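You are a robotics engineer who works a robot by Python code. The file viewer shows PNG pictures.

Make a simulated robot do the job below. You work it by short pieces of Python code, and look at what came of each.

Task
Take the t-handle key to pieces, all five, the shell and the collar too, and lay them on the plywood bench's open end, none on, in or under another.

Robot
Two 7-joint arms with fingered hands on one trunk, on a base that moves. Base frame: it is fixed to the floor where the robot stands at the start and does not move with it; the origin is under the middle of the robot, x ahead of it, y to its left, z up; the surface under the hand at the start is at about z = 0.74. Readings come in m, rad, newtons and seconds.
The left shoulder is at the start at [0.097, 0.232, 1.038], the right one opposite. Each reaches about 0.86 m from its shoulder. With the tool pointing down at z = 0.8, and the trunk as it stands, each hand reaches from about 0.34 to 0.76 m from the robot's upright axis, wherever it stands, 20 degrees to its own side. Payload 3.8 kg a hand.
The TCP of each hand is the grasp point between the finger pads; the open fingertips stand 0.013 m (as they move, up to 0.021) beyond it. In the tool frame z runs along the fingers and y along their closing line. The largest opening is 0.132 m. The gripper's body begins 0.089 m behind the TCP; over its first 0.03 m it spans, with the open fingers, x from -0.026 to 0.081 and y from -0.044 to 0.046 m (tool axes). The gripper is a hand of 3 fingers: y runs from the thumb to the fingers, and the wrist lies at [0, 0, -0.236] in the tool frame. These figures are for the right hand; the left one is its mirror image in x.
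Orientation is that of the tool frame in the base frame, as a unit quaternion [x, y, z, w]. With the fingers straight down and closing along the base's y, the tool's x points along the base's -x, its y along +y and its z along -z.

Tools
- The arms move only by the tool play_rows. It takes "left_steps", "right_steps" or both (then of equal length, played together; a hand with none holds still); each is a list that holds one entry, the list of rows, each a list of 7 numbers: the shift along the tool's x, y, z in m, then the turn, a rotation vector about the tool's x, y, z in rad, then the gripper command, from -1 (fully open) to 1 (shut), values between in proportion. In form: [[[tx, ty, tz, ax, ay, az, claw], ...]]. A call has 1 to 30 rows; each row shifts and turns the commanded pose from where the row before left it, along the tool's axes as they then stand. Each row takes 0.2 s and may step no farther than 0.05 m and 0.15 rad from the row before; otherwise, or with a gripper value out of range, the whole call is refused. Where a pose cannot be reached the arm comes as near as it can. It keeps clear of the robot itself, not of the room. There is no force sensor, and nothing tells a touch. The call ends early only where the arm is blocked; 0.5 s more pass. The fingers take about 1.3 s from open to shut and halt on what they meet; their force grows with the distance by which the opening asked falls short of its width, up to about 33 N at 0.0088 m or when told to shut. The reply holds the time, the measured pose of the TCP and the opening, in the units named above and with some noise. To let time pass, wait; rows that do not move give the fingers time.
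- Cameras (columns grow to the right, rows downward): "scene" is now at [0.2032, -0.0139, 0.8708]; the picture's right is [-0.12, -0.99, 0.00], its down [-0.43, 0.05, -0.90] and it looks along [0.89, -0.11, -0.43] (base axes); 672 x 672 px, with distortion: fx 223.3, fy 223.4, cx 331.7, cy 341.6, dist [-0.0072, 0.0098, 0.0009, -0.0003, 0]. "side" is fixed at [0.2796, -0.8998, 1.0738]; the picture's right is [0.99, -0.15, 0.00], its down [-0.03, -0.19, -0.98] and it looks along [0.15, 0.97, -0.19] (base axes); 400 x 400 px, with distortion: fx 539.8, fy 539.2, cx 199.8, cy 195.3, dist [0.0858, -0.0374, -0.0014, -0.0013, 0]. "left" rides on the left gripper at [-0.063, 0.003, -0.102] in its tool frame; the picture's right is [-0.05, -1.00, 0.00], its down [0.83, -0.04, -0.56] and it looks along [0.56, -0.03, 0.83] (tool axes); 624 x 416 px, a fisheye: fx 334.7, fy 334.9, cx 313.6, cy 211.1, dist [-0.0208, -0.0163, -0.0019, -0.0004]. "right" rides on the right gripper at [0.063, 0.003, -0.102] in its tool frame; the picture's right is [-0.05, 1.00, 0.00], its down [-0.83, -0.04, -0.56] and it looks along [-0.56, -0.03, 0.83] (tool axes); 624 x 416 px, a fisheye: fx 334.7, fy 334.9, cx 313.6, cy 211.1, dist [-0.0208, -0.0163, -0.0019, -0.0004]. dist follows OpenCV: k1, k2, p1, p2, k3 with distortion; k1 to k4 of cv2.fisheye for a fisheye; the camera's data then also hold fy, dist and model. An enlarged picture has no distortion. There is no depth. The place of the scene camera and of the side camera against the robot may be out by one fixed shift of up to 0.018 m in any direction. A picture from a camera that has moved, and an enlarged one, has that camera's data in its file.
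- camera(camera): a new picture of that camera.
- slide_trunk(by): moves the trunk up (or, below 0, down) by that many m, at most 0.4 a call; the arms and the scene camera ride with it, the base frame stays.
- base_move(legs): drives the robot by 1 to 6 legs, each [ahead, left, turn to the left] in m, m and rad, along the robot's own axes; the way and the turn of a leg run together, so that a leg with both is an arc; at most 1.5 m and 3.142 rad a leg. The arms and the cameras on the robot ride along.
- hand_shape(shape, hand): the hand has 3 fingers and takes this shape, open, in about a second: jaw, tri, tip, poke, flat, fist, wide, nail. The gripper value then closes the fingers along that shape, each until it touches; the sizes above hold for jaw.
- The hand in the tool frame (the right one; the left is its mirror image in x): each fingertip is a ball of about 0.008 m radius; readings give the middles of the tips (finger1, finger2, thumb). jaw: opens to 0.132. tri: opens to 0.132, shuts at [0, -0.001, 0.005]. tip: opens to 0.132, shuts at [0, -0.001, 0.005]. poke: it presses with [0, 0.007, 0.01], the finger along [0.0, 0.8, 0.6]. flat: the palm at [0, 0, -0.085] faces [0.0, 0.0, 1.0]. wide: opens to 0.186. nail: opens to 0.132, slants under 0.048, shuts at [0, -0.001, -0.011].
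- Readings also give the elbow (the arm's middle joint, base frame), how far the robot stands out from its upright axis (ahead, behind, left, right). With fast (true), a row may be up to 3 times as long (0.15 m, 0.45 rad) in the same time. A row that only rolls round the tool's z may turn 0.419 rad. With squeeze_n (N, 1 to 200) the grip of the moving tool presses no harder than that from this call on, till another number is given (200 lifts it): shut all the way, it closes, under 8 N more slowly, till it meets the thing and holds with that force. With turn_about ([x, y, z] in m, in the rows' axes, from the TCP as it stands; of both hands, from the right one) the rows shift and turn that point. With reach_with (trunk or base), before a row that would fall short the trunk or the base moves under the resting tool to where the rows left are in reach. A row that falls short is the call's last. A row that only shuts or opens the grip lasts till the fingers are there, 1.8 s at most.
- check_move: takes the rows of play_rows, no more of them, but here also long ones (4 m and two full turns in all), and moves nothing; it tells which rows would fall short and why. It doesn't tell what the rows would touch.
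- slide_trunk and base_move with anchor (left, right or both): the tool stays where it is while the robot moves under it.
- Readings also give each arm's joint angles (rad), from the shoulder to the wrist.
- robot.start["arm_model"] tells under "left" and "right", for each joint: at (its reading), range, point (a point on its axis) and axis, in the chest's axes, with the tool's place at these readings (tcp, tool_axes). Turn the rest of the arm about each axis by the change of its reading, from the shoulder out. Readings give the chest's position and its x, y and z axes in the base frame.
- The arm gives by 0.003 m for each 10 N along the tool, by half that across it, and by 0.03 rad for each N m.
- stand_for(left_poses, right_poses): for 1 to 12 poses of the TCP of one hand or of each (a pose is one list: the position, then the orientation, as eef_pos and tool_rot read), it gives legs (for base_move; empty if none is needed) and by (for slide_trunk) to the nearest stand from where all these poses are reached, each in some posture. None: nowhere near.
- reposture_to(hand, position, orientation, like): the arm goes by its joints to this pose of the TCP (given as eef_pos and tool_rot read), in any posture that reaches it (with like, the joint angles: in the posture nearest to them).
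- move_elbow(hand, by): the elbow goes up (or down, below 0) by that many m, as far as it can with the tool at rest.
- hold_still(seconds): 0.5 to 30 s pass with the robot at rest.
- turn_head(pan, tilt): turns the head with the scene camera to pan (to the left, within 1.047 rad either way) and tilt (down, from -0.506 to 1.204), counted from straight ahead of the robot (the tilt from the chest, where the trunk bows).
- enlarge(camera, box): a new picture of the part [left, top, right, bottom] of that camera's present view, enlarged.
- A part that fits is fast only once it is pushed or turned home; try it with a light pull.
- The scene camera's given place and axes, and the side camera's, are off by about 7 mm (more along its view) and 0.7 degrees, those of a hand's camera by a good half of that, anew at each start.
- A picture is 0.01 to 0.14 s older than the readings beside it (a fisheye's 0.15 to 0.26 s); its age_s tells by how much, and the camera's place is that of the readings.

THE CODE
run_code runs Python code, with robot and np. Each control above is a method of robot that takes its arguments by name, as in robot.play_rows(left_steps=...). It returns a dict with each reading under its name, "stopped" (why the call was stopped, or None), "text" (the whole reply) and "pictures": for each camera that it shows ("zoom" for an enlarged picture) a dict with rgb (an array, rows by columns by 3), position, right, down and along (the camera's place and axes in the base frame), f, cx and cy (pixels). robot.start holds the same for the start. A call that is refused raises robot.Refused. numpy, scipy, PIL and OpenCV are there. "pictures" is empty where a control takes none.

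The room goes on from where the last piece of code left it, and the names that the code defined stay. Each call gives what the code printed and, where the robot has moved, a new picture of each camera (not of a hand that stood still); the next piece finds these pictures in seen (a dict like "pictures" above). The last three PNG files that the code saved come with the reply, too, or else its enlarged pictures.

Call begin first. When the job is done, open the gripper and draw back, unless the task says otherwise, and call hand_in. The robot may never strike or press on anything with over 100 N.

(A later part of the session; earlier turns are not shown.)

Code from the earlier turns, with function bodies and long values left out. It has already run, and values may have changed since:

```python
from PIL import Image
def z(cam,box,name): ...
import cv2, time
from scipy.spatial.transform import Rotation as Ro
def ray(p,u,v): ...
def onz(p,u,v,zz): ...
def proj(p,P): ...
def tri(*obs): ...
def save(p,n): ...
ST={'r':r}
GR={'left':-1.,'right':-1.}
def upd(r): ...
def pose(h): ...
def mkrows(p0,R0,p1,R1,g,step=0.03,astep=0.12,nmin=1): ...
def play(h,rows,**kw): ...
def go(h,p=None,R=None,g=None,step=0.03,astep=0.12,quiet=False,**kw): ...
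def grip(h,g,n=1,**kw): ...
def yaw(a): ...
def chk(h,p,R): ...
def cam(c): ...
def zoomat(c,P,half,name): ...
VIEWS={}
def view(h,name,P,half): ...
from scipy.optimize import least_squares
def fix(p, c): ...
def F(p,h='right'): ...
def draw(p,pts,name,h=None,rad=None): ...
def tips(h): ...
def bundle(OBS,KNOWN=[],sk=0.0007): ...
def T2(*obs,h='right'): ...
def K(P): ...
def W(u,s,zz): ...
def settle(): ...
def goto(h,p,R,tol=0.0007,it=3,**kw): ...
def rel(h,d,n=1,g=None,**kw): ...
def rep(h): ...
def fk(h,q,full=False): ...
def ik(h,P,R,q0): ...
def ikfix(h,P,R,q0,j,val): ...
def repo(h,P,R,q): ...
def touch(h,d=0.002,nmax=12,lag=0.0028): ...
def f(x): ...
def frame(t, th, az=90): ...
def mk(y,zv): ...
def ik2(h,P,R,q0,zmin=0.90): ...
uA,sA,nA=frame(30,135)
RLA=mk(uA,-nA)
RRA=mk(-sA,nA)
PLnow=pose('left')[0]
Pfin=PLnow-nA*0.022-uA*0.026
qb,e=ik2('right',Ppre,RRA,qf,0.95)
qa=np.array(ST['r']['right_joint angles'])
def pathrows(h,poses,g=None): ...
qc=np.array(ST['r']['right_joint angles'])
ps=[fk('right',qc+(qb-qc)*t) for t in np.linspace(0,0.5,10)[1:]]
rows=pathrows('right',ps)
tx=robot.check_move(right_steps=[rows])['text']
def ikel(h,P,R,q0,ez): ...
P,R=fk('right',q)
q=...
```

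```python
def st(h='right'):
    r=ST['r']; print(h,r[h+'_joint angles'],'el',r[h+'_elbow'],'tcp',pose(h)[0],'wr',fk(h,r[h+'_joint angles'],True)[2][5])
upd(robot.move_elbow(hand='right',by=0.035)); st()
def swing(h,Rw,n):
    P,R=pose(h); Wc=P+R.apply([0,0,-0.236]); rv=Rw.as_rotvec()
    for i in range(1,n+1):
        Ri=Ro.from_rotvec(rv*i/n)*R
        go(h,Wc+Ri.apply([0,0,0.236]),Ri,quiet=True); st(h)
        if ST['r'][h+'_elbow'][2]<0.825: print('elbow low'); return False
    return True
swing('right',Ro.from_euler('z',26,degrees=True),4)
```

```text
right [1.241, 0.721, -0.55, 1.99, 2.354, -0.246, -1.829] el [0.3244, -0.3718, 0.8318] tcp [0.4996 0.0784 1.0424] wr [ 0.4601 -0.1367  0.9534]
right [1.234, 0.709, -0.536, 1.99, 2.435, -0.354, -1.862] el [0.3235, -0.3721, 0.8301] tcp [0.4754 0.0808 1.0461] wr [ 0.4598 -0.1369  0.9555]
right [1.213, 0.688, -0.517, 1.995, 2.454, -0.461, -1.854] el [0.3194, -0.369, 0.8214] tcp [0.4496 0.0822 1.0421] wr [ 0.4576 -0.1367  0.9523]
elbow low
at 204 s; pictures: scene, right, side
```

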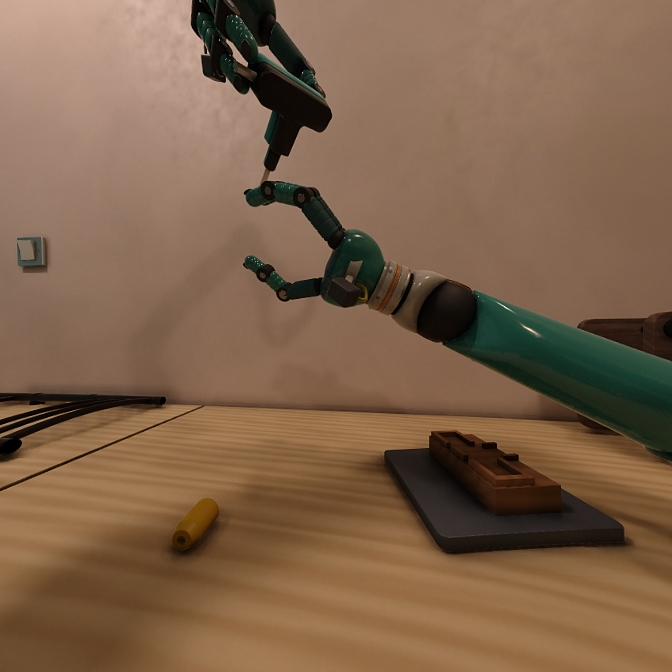

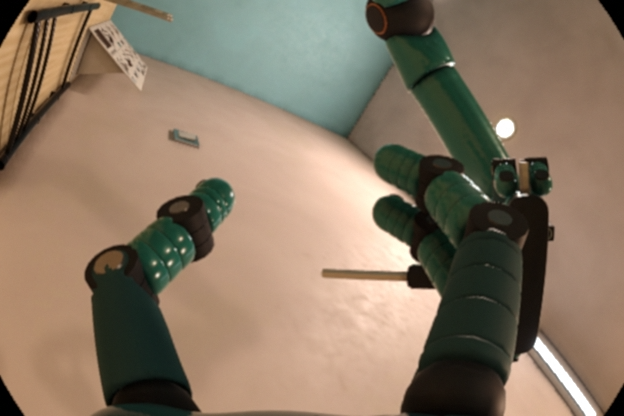

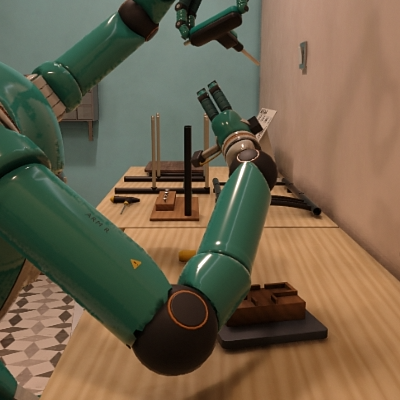

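```python
upd(robot.slide_trunk(by=0.12)); st(); st('left'); print(ST['r']['chest position'],ST['r']['chest axes'],ST['r']['left_gripper_width'])
q=np.array(ST['r']['right_joint angles']); P,R=fk('right',q)
ez=ST['r']['right_elbow'][2]+0.14
q2,e=ikel('right',P,R,np.array([1.6,1.04,-1.1,2.0,0.8,0.5,-0.2]),ez); print(q2,e)
for t in np.linspace(0,1,6):
    P1,R1,pts=fk('right',q+(q2-q)*t,True); print(round(t,1),P1,'el',pts[3],'wr',pts[5])
```

```text
right [0.881, 0.171, -0.155, 1.808, 1.913, -0.955, -1.562] el [0.2485, -0.2479, 0.891] tcp [0.4501 0.0819 1.1584] wr [ 0.4611 -0.1366  1.0667]
left [2.215, 0.974, -0.899, 1.386, -0.946, 1.751, 0.452] el [0.3158, 0.3605, 1.3192] tcp [0.4328 0.0437 1.3065] wr [0.4328 0.16   1.5108]
[0.0142, -0.0001, 1.1459] [[0.9574, 0.0, -0.2889], [0.0, 1.0, 0.0], [0.2889, 0.0, 0.9574]] 0.0913
[ 1.229   0.8131 -0.897   1.8274  0.1901  0.511   0.532 ] 9.264304807956919e-05
0.0 [0.4505 0.0816 1.1568] el [ 0.2502 -0.2503  0.8877] wr [ 0.4611 -0.1366  1.0667]
0.2 [0.5165 0.102  1.1339] el [ 0.2723 -0.2805  0.9097] wr [ 0.4593 -0.1208  1.08  ]
0.4 [0.5607 0.0931 1.1418] el [ 0.2905 -0.3102  0.9358] wr [ 0.4572 -0.1114  1.0845]
0.6 [0.5627 0.0817 1.1703] el [ 0.304  -0.3393  0.9652] wr [ 0.4564 -0.1101  1.0822]
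0.8 [0.5198 0.0812 1.1859] el [ 0.3122 -0.3675  0.9973] wr [ 0.4578 -0.1183  1.0754]
1.0 [0.4505 0.0816 1.1568] el [ 0.3145 -0.3948  1.031 ] wr [ 0.4611 -0.1366  1.0667]
at 206 s; pictures: scene, right, left, side
```

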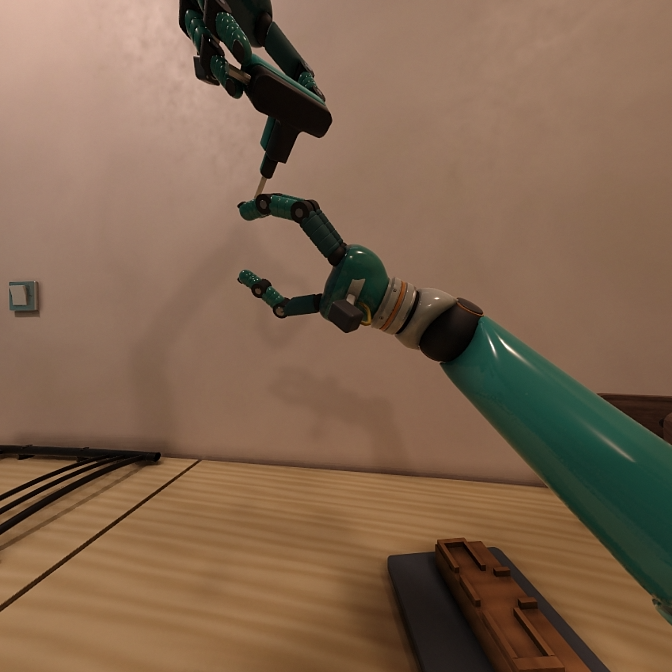

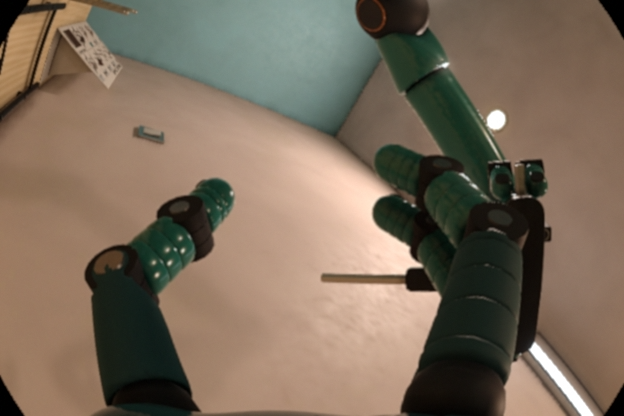

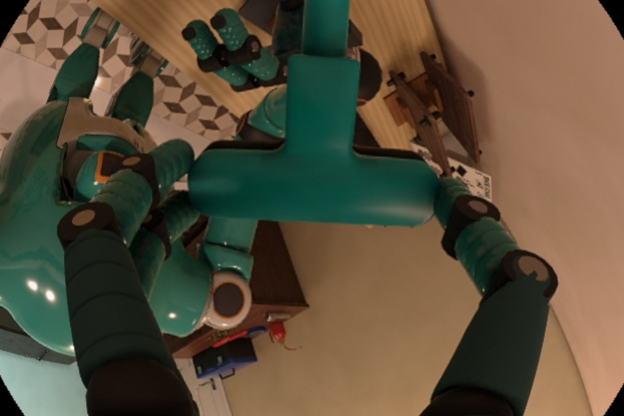

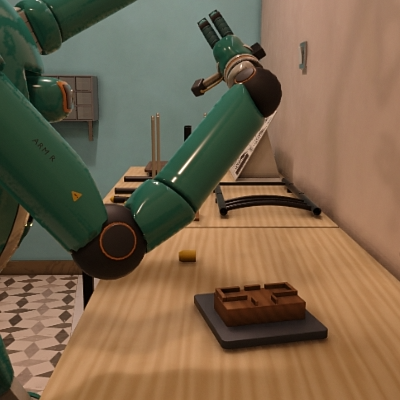

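```python
ok=repo('right',P,R,q2); st()
if not ok:
    for t in (0.35,0.65,1.0):
        qq=q+(q2-q)*t; P1,R1=fk('right',qq)
        if not repo('right',P1,R1,qq): break
        st()
```

```text
ok [1.253, 0.831, -0.937, 1.824, 0.265, 0.522, 0.471] 0.0559 [0.4504 0.0809 1.1565]
right [1.253, 0.831, -0.937, 1.824, 0.265, 0.522, 0.471] el [0.3148, -0.3969, 1.0419] tcp [0.4504 0.0809 1.1565] wr [ 0.4614 -0.1371  1.0652]
at 210 s; pictures: scene, side
```

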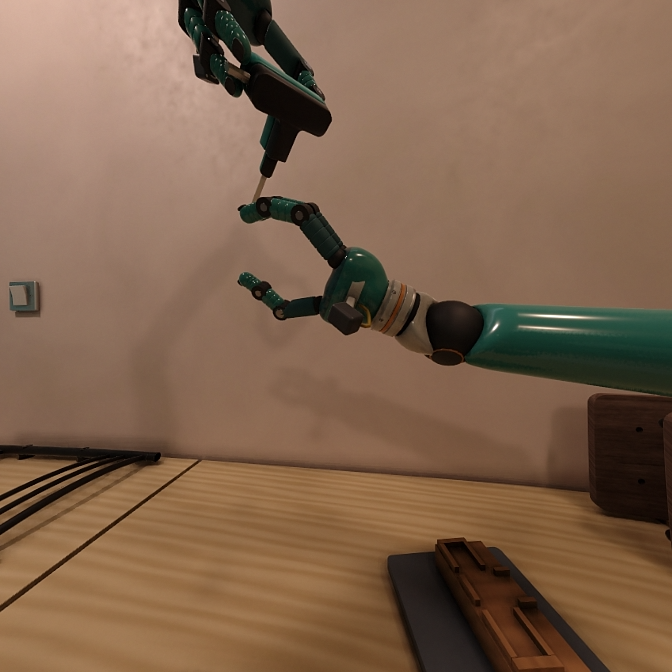

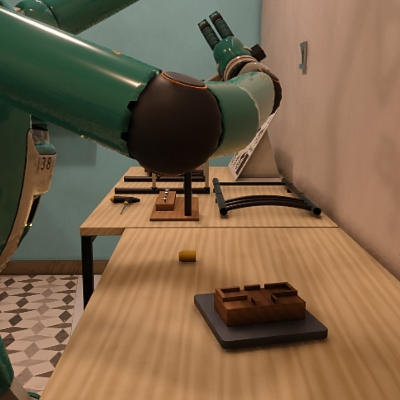

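```python
def gostep(h,P,R,n,zmin=0.88):
    p0,R0=pose(h); rv=(R0.inv()*R).as_rotvec()
    for i in range(1,n+1):
        go(h,p0+(P-p0)*i/n,R0*Ro.from_rotvec(rv*i/n),quiet=True); st(h)
        if ST['r'][h+'_elbow'][2]<zmin: print('elbow low'); return False
    return True
print(Pfin)
if gostep('right',Pfin,RRA,5):
    go('left',PLnow+nA*0.06,RLA,step=0.015); st('left'); settle()
    M1=view('right','M1',pose('left')[0]-nA*0.015+sA*0.01,130)
    zoomat('scene',pose('left')[0]-nA*0.03,80,'a')
```

```text
[0.4464 0.0156 1.1438]
right [1.129, 0.759, -0.848, 1.81, 0.271, 0.585, 0.36] el [0.3007, -0.392, 1.0001] tcp [0.4504 0.0679 1.1529] wr [ 0.4556 -0.1371  1.0364]
right [1.025, 0.675, -0.78, 1.784, 0.278, 0.661, 0.264] el [0.2812, -0.3737, 0.9659] tcp [0.4473 0.0544 1.1521] wr [ 0.4503 -0.1322  1.0067]
right [0.956, 0.597, -0.731, 1.74, 0.276, 0.754, 0.185] el [0.2704, -0.3632, 0.9379] tcp [0.4484 0.0419 1.1491] wr [ 0.4493 -0.1259  0.9824]
right [0.897, 0.51, -0.691, 1.691, 0.283, 0.859, 0.115] el [0.255, -0.3391, 0.9152] tcp [0.4466 0.0304 1.1462] wr [ 0.4466 -0.1147  0.9584]
right [0.864, 0.428, -0.656, 1.623, 0.286, 0.984, 0.059] el [0.248, -0.3174, 0.9] tcp [0.4485 0.0152 1.1462] wr [ 0.4491 -0.1026  0.9388]
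left at [0.4277 0.0733 1.2049] err [-0.0003  0.0008 -0.0008] aerr 0.006 w 0.0913
left [1.937, 1.136, -0.845, 1.735, -0.997, 1.573, 0.452] el [0.3068, 0.4171, 1.2576] tcp [0.4277 0.0733 1.2049] wr [0.4266 0.1914 1.4085]
at 217 s; pictures: scene, right, left, side, M1.png, a.png
```

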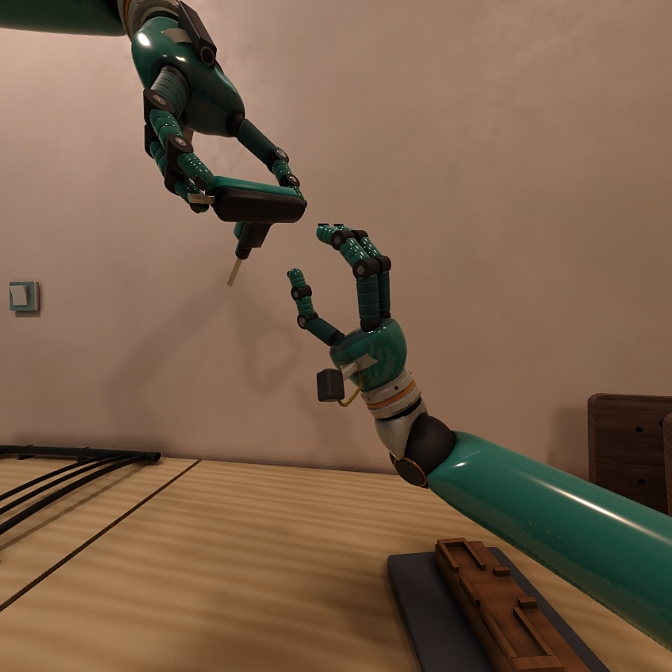

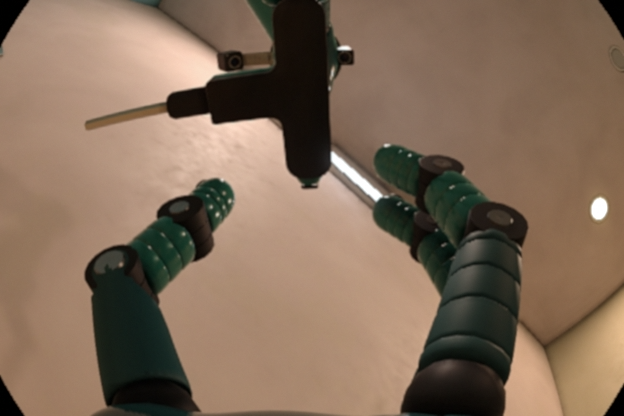

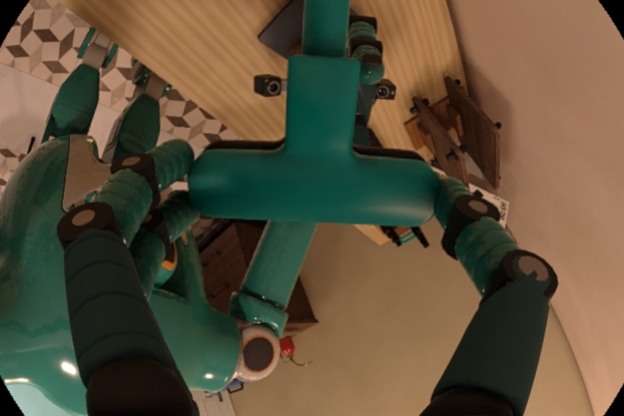

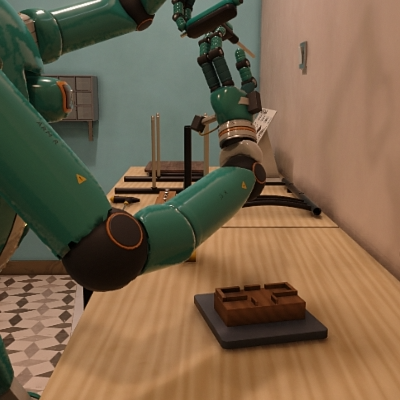

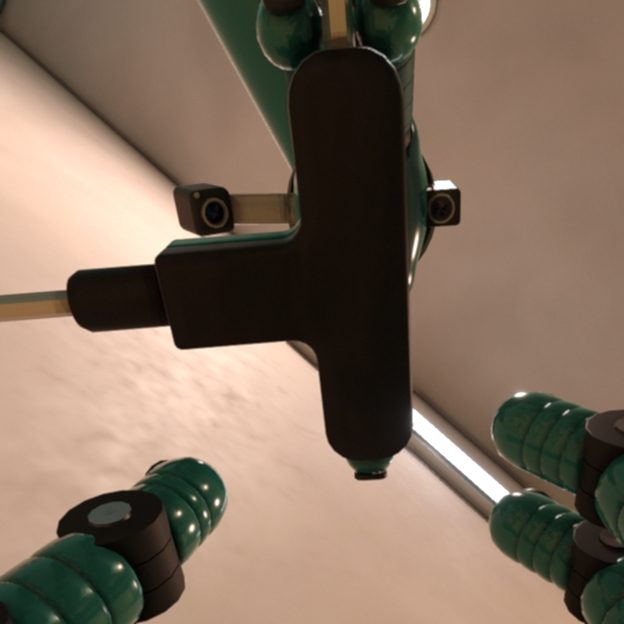

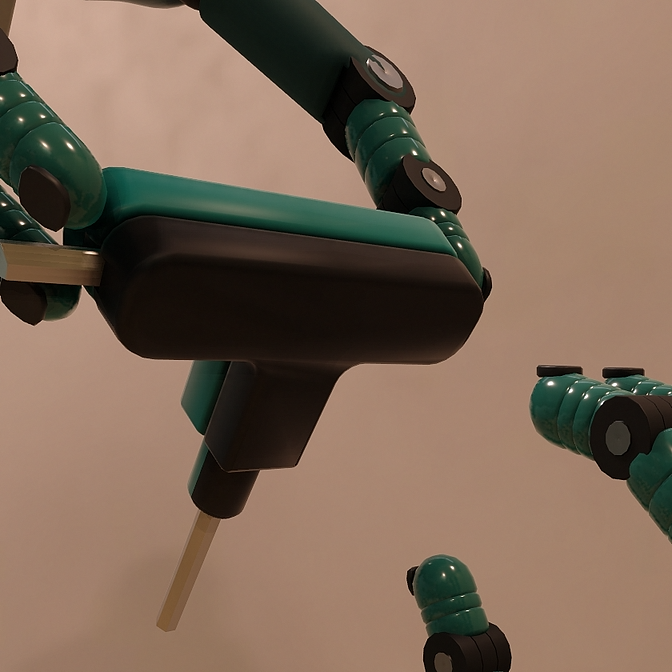

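```python
def sd_rr(a,b,ha,hb,r):
    qa_=np.abs(a)-ha+r; qb_=np.abs(b)-hb+r
    return np.hypot(np.maximum(qa_,0),np.maximum(qb_,0))+np.minimum(np.maximum(qa_,qb_),0)-r
def ext(d2,n,lo,hi,f):
    a=d2+f; b=np.abs(n-(lo+hi)/2)-(hi-lo)/2+f
    return np.hypot(np.maximum(a,0),np.maximum(b,0))+np.minimum(np.maximum(a,b),0)-f
def sdf_black(Q):
    u,s,n=Q.T
    d1=ext(sd_rr(u,s+0.0485,0.0495,0.0138,0.011),n,-0.012,0.002,0.003)
    d2=ext(sd_rr(u,s+0.02,0.0118,0.02,0.001),n,-0.012,0.001,0.001)
    return np.minimum(d1,d2)
def keyframe(x,base):
    Ob,Mb=base; return Ob+Mb@x[:3], Mb@Ro.from_rotvec(x[3:]).as_matrix()
def base_from_left():
    P,R=pose('left'); M=R.as_matrix(); u=M[:,1]; n=-M[:,2]; s=np.cross(u,n)
    Mb=np.stack([u,s,n],1)  # left-handed (u,s,n)
    return P-0.011*n-0.0008*u+0.049*s,Mb
def fitkey(sil,pts,base):
    def f(x):
        Ok,Mk=keyframe(x,base); res=[]
        for p,u,v in sil:
            o,d=ray(p,u,v); t0=(Ok-o)@d; ts=t0+np.linspace(-0.08,0.08,641)
            res.append(sdf_black((o+ts[:,None]*d-Ok)@Mk).min()/0.0004)
        for p,u,v,Q in pts:
            o,d=ray(p,u,v); e=Ok+Mk@np.array(Q)-o; res+=list((e-d*(d@e))/0.0005)
        return np.r_[res,x[:3]/0.005,x[3:]/np.array([0.06,0.02,0.02])]
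    s=least_squares(f,np.zeros(6),x_scale=[1e-3]*3+[1e-2]*3,diff_step=None); print('fit',s.x,s.cost,np.sqrt(np.diag(np.linalg.inv(s.jac.T@s.jac)))); print(s.fun.round(1)); return keyframe(s.x,base)
m=F(M1); mf=F(VIEWS['M1']['full'])
sil=[(m,289,110),(m,296,200),(m,404,110),(m,411,300),(m,413,415),(m,322,390),(m,346,46),(m,370,459),(m,240,345)]
pts=[(mf,86,125.5,(0,0.0847,0)),(m,176,348,(-0.0115,-0.0003,-0.0115))]
KO,KM=fitkey(sil,pts,base_from_left())
def inR(P,h='right'): p,R=pose(h); return R.inv().apply(P-p)
print('handle centre in right tool',inR(KO+KM@[0,-0.0485,0]),'axes',pose('right')[1].inv().apply(KM.T))
draw(M1,[KO+KM@np.array(q) for q in [(0.0115,0,-0.0115),(-0.0115,0,-0.0115),(0.0115,0,0.012),(0,0.025,0),(0.0495,-0.0485,-0.009),(-0.0495,-0.0485,-0.003)]],'a','right')
```

```text
fit [-0.0023 -0.0002 -0.0067 -0.1084 -0.0202 -0.0031] 16.412523941107874 [0.0003 0.0002 0.0006 0.0094 0.0165 0.0035]
[-1.8 -0.1 -2.  -0.8 -1.4 -3.5  0.7  0.8  0.6  0.1 -0.2  0.2 -0.7 -1.   1.  -0.5 -0.  -1.3 -1.8 -1.  -0.2]
handle centre in right tool [ 0.026  -0.0001  0.0653] axes [[ 0.9998 -0.0036  0.0209]
 [-0.0011 -0.9931 -0.1172]
 [-0.0211 -0.1171  0.9929]]
at 217 s; pictures: a.png
```

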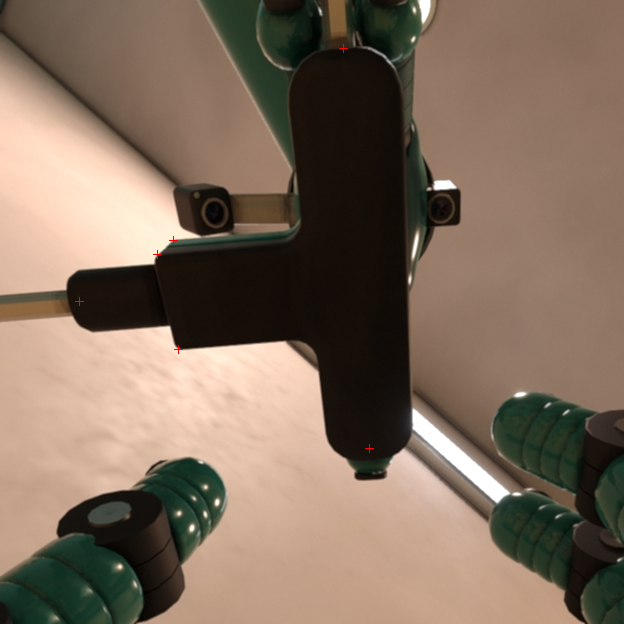

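```python
def align_left(KO,KM,target,frac=1.0,step=0.008):
    # move left hand so that handle centre goes to target (right tool coords) and key axes match the right tool
    pR,RRn=pose('right'); M=RRn.as_matrix()
    Md=np.stack([M[:,0],-M[:,1],M[:,2]],1)
    dR=Ro.from_matrix(Md@KM.T); dR=Ro.from_rotvec(dR.as_rotvec()*frac)
    hc=KO+KM@[0,-0.0485,0]; hd=pR+M@np.array(target)
    pL,RLn=pose('left')
    go('left',hd+dR.apply(pL-hc),dR*RLn,step=step,astep=0.03); settle()
def attach():
    global KREL
    pL,RLn=pose('left'); KREL=(RLn.inv().apply(KO-pL),RLn.as_matrix().T@KM)
def keynow():
    pL,RLn=pose('left'); return pL+RLn.apply(KREL[0]),RLn.as_matrix()@KREL[1]
attach()
align_left(KO,KM,[0.026,-0.001,0.035]); st('left')
KO,KM=keynow(); print(inR(KO+KM@[0,-0.0485,0]))
M2=view('right','M2',KO+KM@[0,-0.02,0],160)
zoomat('scene',pose('right')[0]+nA*0.02,55,'a')
```

```text
left at [0.4276 0.0567 1.1769] err [ 0.0006  0.0006 -0.0001] aerr 0.0048 w 0.0913
left [1.951, 1.119, -0.89, 1.852, -1.119, 1.515, 0.559] el [0.3107, 0.4165, 1.257] tcp [0.4276 0.0571 1.1773] wr [0.4034 0.1615 1.3888]
[ 0.0261 -0.002   0.0358]
at 219 s; pictures: scene, left, side, M2.png, a.png
```

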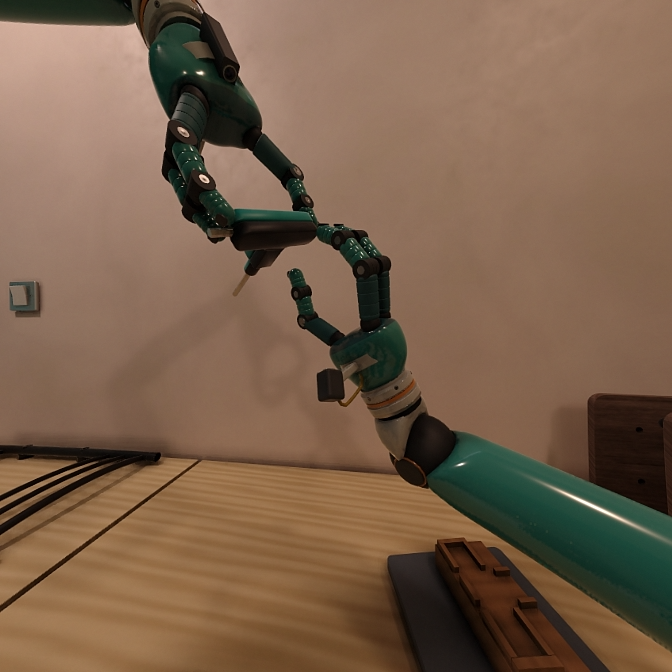

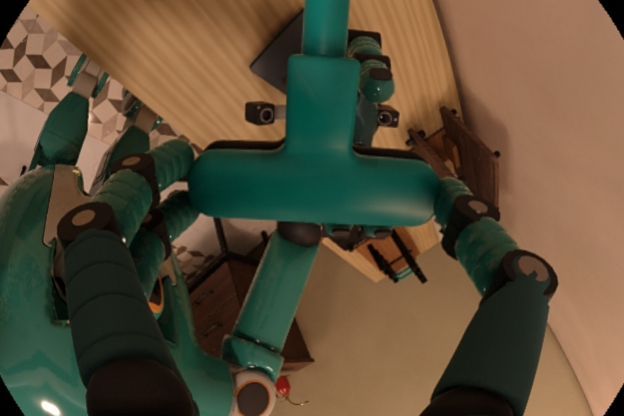

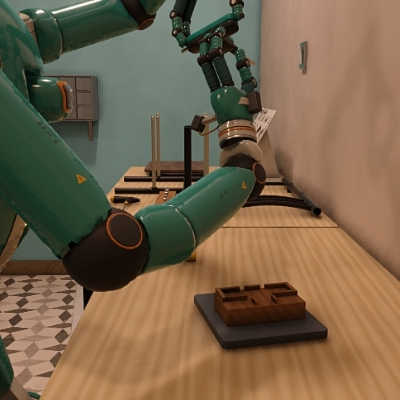

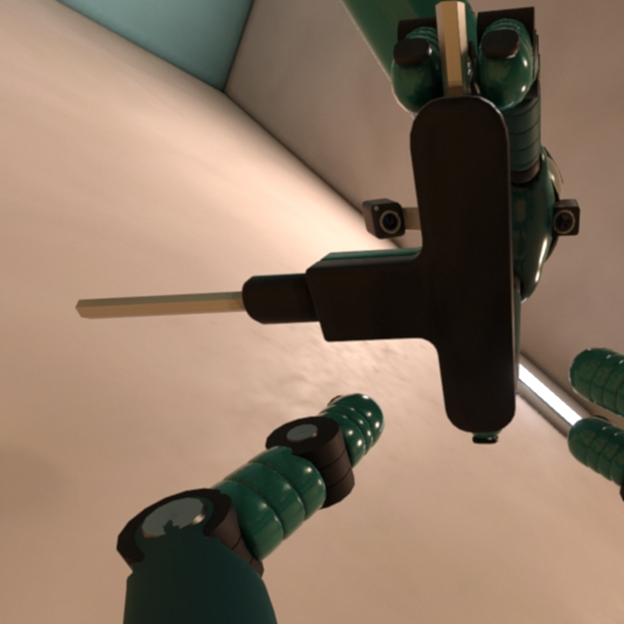

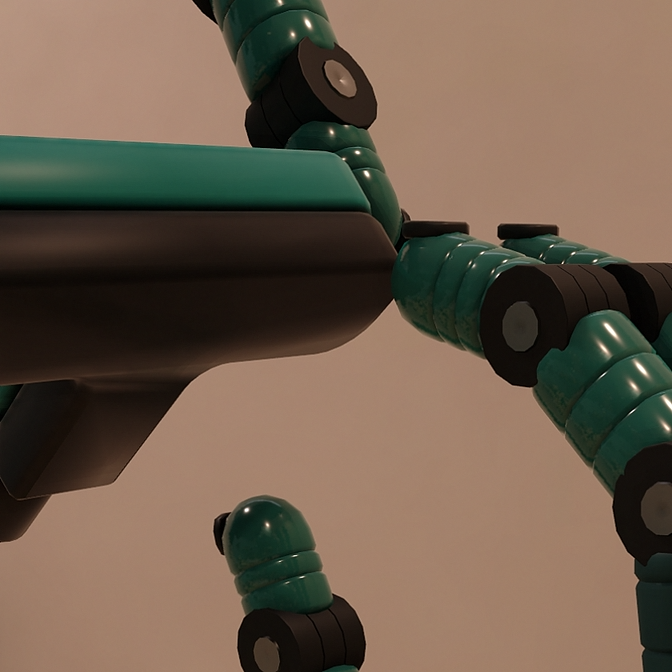

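```python
def sdf_black(Q):
    u,s,n=Q.T
    d1=ext(sd_rr(u,s+0.0485,0.0495,0.0142,0.011),n,-0.012,0.002,0.003)
    d2=ext(sd_rr(u,s+0.02,0.0118,0.02,0.001),n,-0.012,0.001,0.001)
    return np.minimum(d1,d2)
m=F(M2)
sil=[(m,412,150),(m,419,215),(m,510,150),(m,513,300),(m,516,390),(m,442,380),(m,459,96),(m,482,432),(m,380,339)]
pts=[(m,78,309,(0,0.0847,0)),(m,325,340,(-0.0115,-0.0003,-0.0115)),(m,307,269,(0.0115,-0.0003,-0.0115)),(m,451,4,(0.0685,-0.0484,-0.0005))]
KO,KM=fitkey(sil,pts,(KO,KM)); attach()
print('handle centre in right tool',inR(KO+KM@[0,-0.0485,0]),'axes',pose('right')[1].inv().apply(KM.T))
align_left(KO,KM,[0.026,-0.001,0.0125],frac=0.5,step=0.005); st('left')
KO,KM=keynow(); print(inR(KO+KM@[0,-0.0485,0]))
M3=view('right','M3',KO+KM@[0,-0.035,0],170)
zoomat('scene',pose('right')[0]+nA*0.01,55,'a')
zoomat('left',pose('right')[0]+nA*0.01,110,'b')
```

```text
fit [-0.     -0.0021 -0.0002 -0.0152 -0.0227  0.003 ] 28.79468646536281 [0.0002 0.0002 0.0005 0.007  0.0129 0.0031]
[-2.5 -1.9 -2.7 -2.8 -1.8 -4.4  1.   1.7  0.2  0.4 -0.4  0.1 -0.  -1.   0.6 -1.1  0.5  0.1  0.3 -0.7  0.6 -0.  -0.4 -0.  -0.3 -1.1  0.1]
handle centre in right tool [0.0263 0.0001 0.0364] axes [[ 0.9997  0.001   0.0225]
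 [ 0.0015 -0.9998 -0.021 ]
 [-0.0225 -0.021   0.9995]]
left at [0.4282 0.0458 1.1563] err [-0.0004 -0.      0.    ] aerr 0.0026 w 0.0913
left [1.922, 1.103, -0.909, 1.899, -1.175, 1.464, 0.592] el [0.3134, 0.4114, 1.251] tcp [0.4281 0.0458 1.1562] wr [0.4012 0.1505 1.367 ]
[ 0.0263 -0.0006  0.0124]
at 221 s; pictures: scene, left, side, M3.png, a.png, b.png
```

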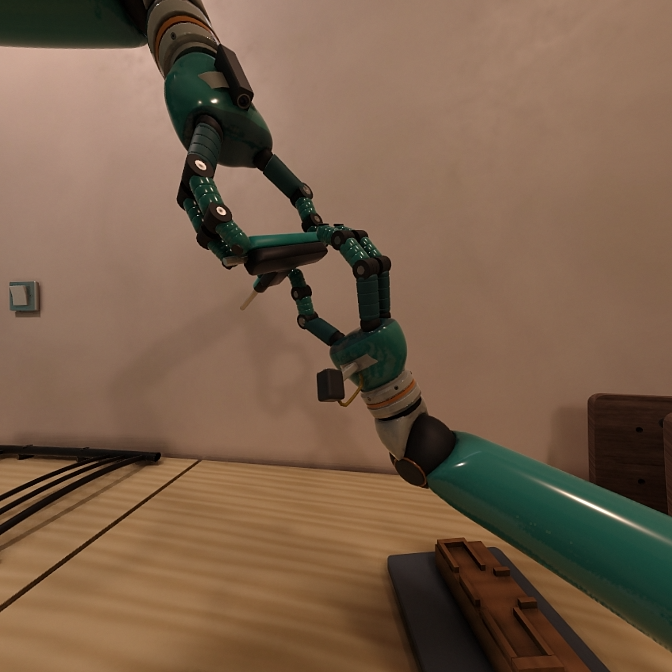

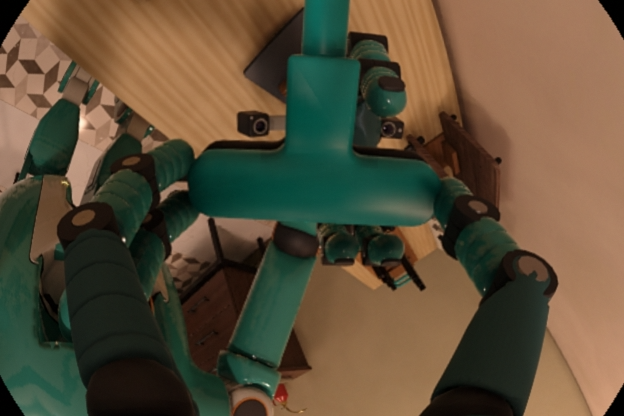

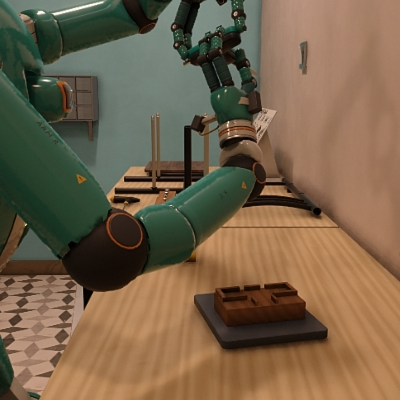

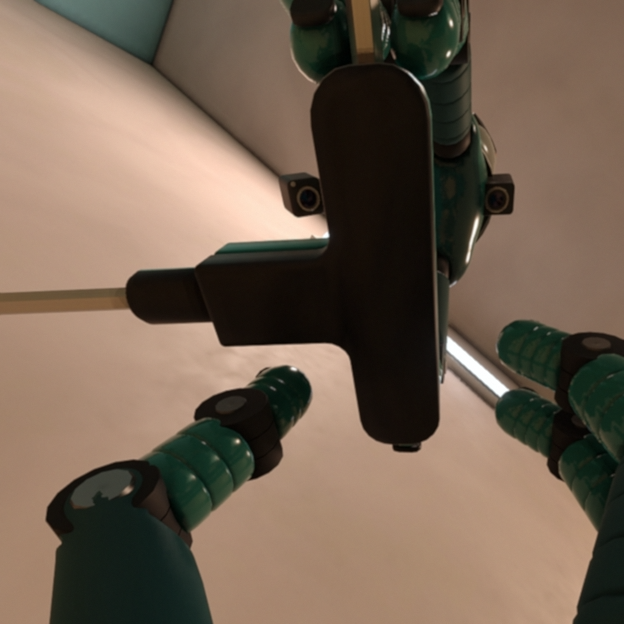

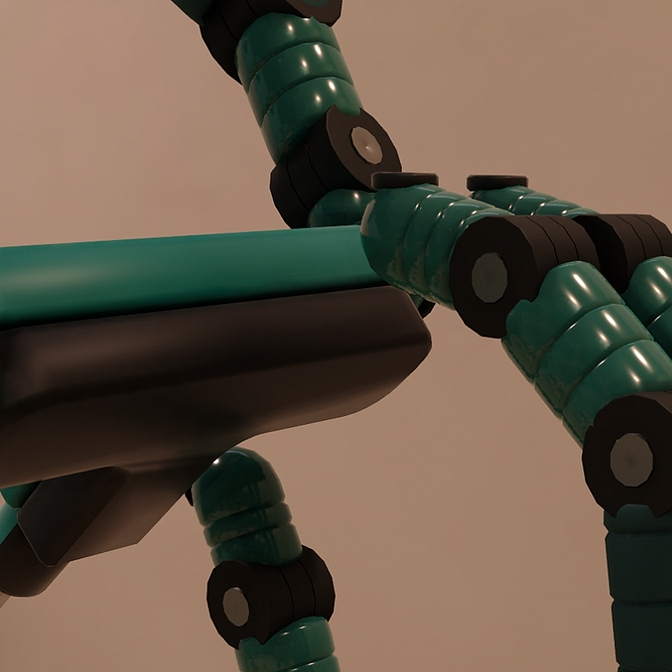

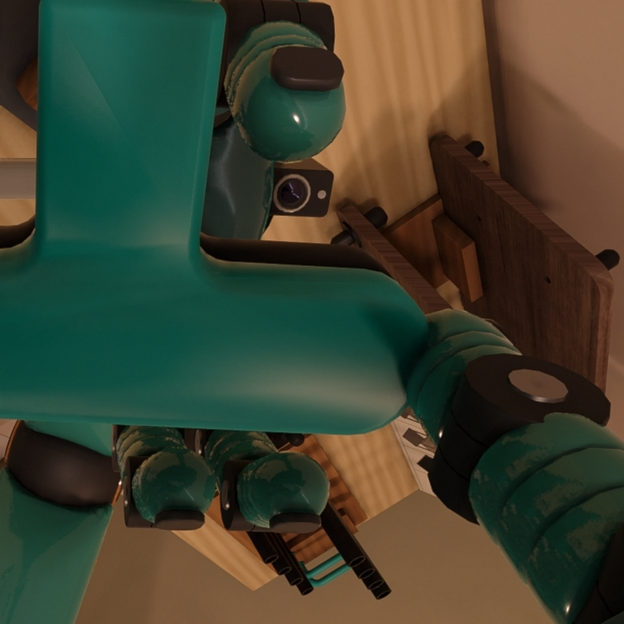

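```python
grip('right',0.47); settle()
print([ (KM.T@(p-KO)).round(4).tolist() for p in tips('right')])
zoomat('scene',pose('right')[0]+nA*0.01,45,'a')
zoomat('left',pose('right')[0]+nA*0.01,90,'b')
zoomat('right',pose('right')[0]+nA*0.01,90,'c')
```

```text
right width 0.033 tips [[0.0118, 0.0231, 0.0052], [-0.0118, 0.0245, 0.0042], [-0.0003, -0.0232, 0.0028]]
[[-0.0144, -0.0744, -0.0076], [-0.0387, -0.0743, -0.007], [-0.0259, -0.0228, -0.0071]]
at 223 s; pictures: scene, right, side, a.png, b.png, c.png
```

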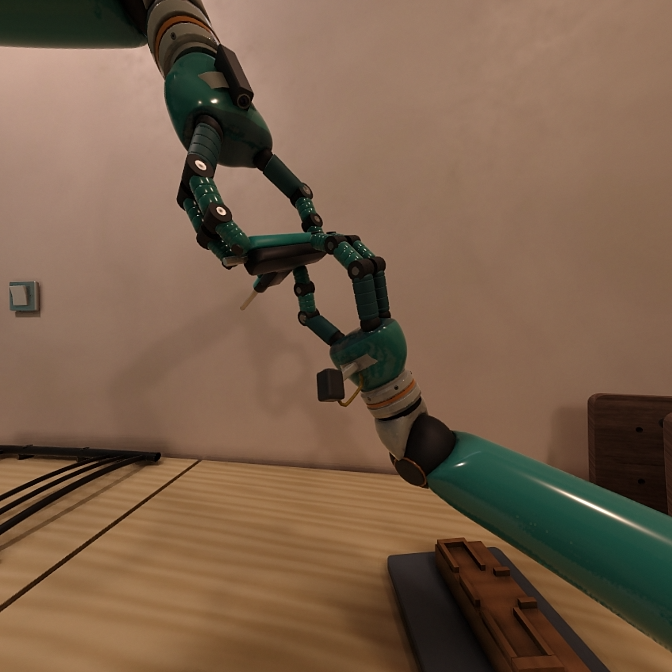

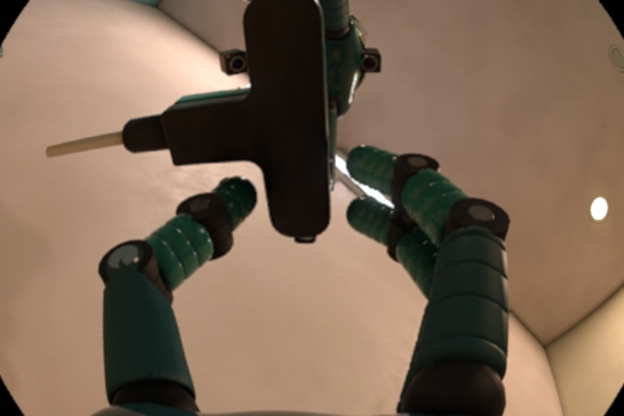

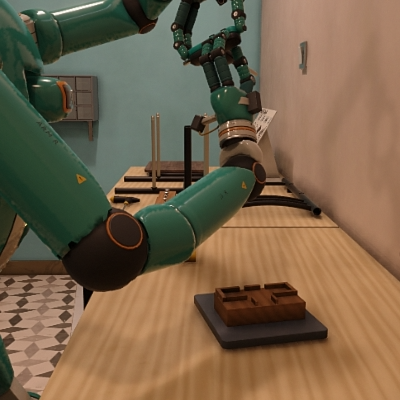

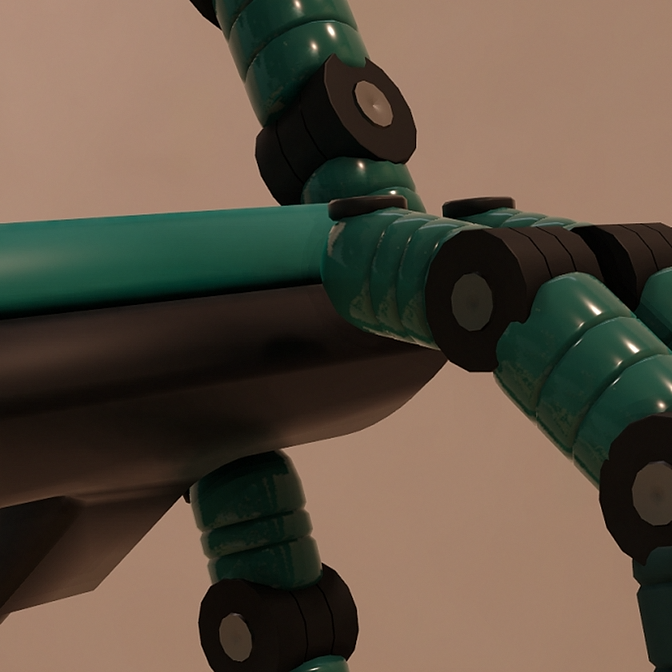

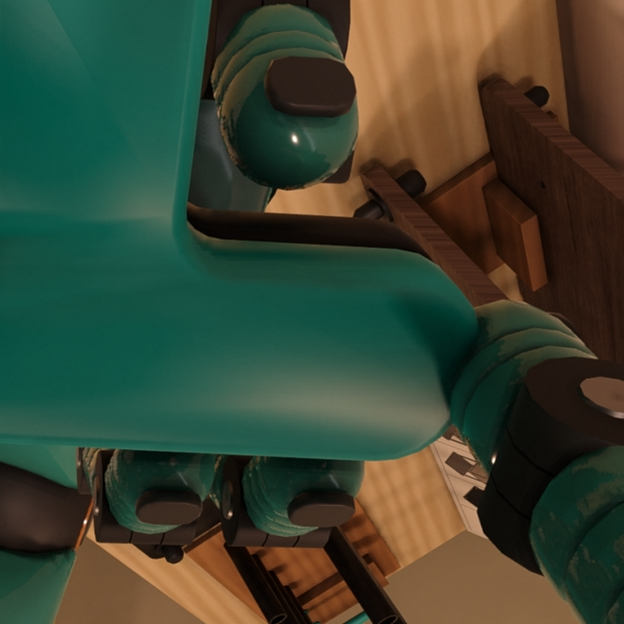

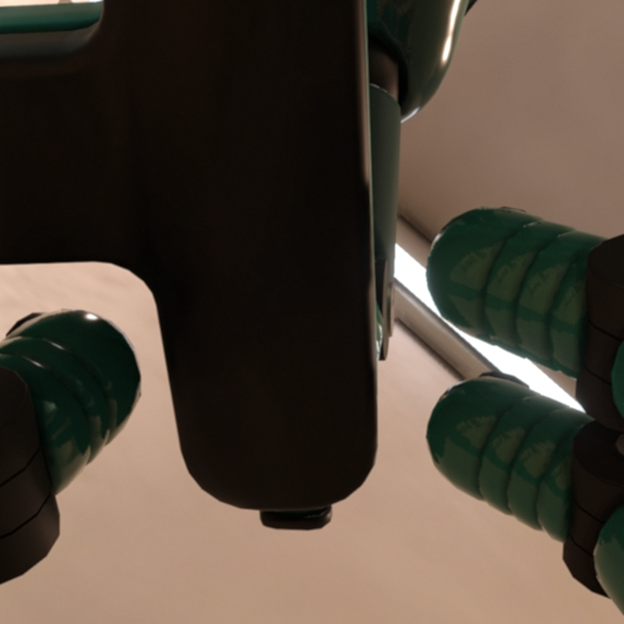

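```python
p=zoomat('scene',pose('right')[0]+nA*0.01,45,'a')
T=tips('right'); pr_=proj(p,T); print(pr_, 0.008*p['f']/((T[0]-p['position'])@p['along']))
off=np.array([380,268])-pr_[0]; print(off)
im=p['rgb'].copy()
for nn,col in ((0,(255,0,0)),(0.003,(255,255,0)),(-0.003,(0,255,255)),(-0.012,(255,0,255))):
    q=proj(p,np.array([KO+KM@[u,-0.0627,nn] for u in (-0.038,0.02)]))+off
    cv2.line(im,tuple(map(int,q[0])),tuple(map(int,q[1])),col,1)
for x in pr_+off: cv2.circle(im,tuple(map(int,x)),int(0.008*p['f']/((T[0]-p['position'])@p['along'])),(255,255,255),1)
Image.fromarray(im).save('a.png')
```

```text
[[409.0395 250.8285]
 [526.0638 243.6454]
 [255.2988 484.0811]] 66.08523074326898
[-29.0395  17.1715]
at 223 s; pictures: a.png
```

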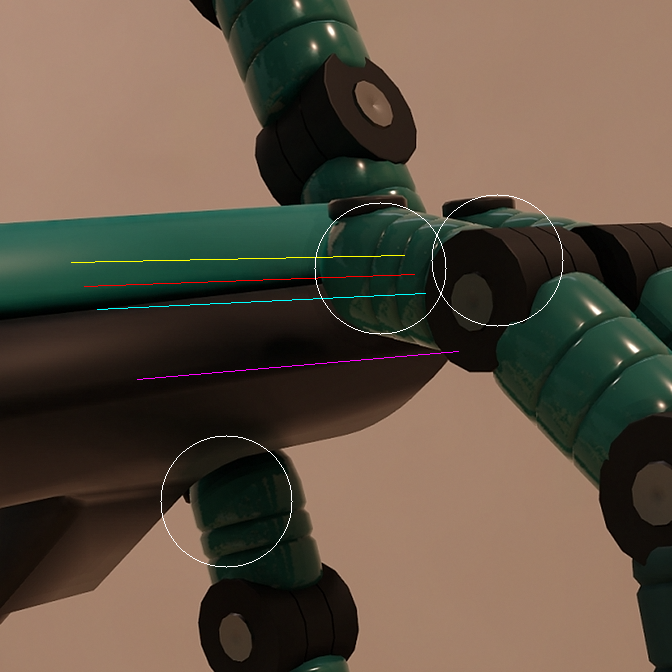

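```python
rel('left',pose('right')[1].apply([0,0.001,0])); 
grip('right',1.0,squeeze_n=28); settle()
nN=KM[:,2].copy()
def gap(): return round(float((pose('left')[0]-pose('right')[0])@nN),4)
g0=gap(); print(g0,ST['r']['right_gripper_width'],ST['r']['left_gripper_width'])
zoomat('scene',pose('right')[0]+nA*0.01+uA*0.02,60,'a')
for i in range(1,5):
    rel('left',nN*0.0015); print(i*0.0015,round(gap()-g0,4),ST['r']['right_gripper_width'],ST['r']['left_gripper_width'])
settle()
zoomat('scene',pose('right')[0]+nA*0.01+uA*0.02,60,'b')
```

```text
right width 0.0225 tips [[0.0121, 0.0187, 0.0041], [-0.0125, 0.0179, 0.0047], [0.0001, -0.019, 0.0031]]
0.0259 0.0225 0.0913
0.0015 0.0 0.0225 0.0913
0.003 -0.0001 0.0224 0.0913
0.0045000000000000005 0.0018 0.0224 0.0913
0.006 0.0012 0.0225 0.0911
at 229 s; pictures: scene, right, left, side, a.png, b.png
```

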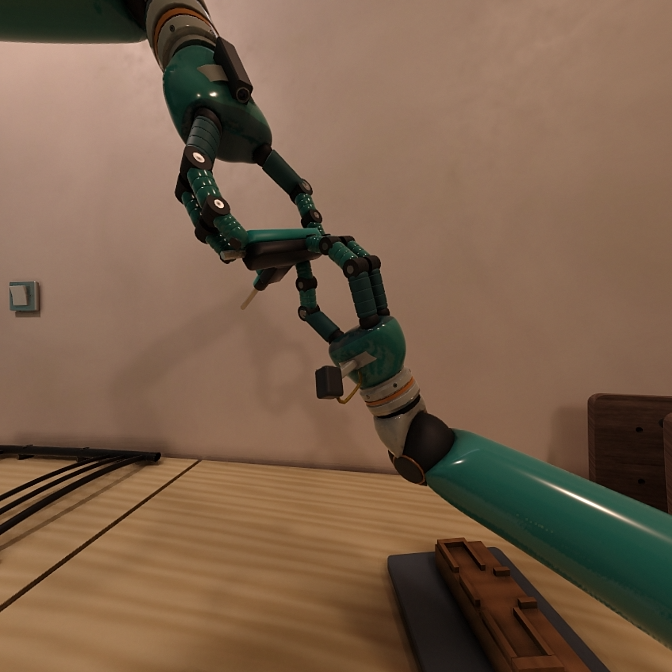

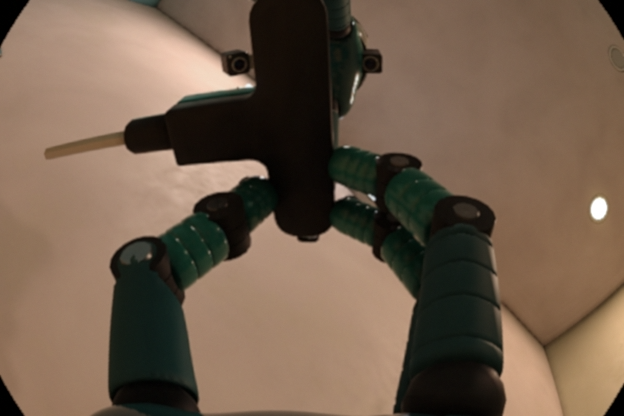

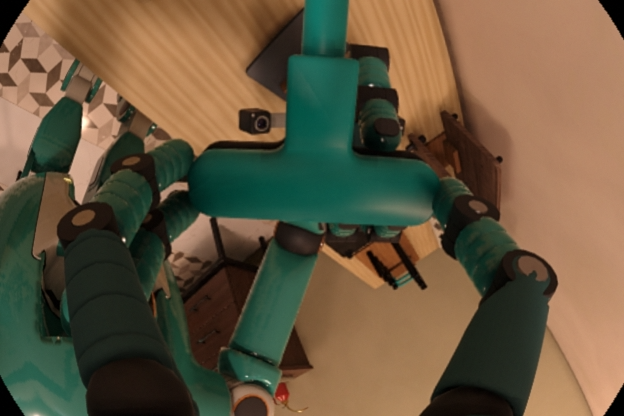

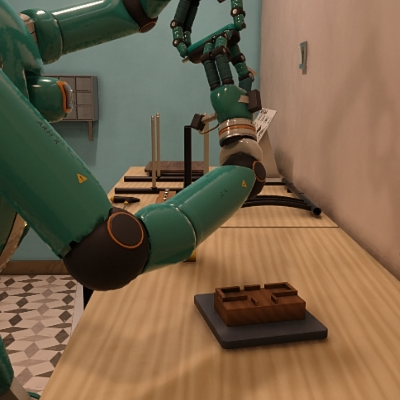

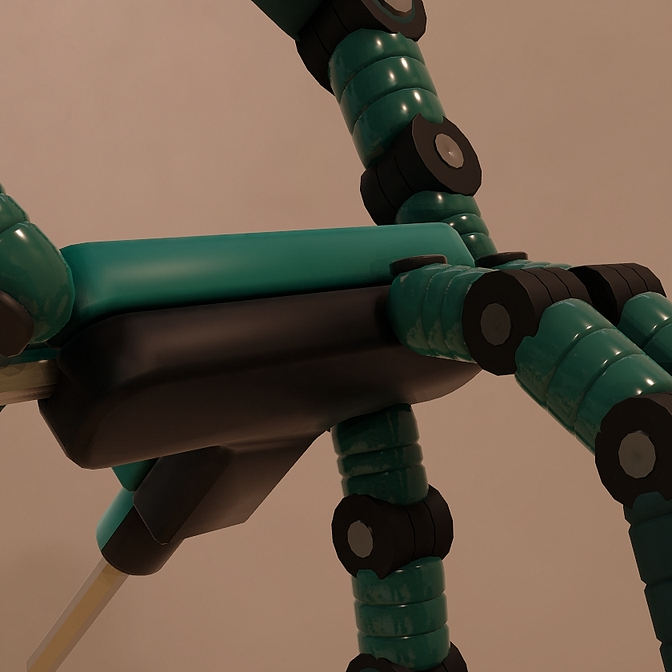

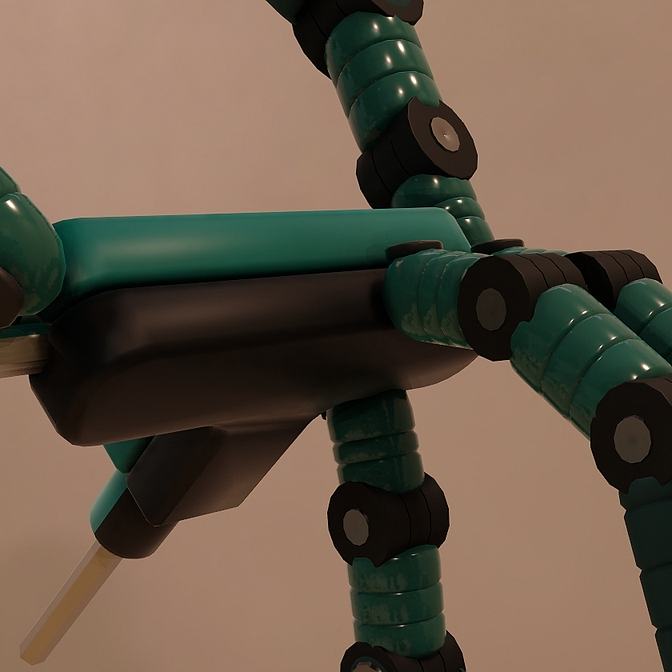

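```python
cmd=0.006; last=gap()-g0
for i in range(6):
    rel('left',nN*0.0015); cmd+=0.0015; g=gap()-g0
    print(round(cmd,4),round(g,4),ST['r']['right_gripper_width'],ST['r']['left_gripper_width'])
    if g-last>0.003 or abs(ST['r']['right_gripper_width']-0.0225)>0.0015 or abs(ST['r']['left_gripper_width']-0.0913)>0.0015: break
    last=g
settle()
zoomat('scene',pose('right')[0]+nA*0.01+uA*0.02,60,'b')
```

```text
0.0075 0.0032 0.0224 0.0911
0.009 0.0097 0.0225 0.091
at 231 s; pictures: scene, left, side, b.png
```

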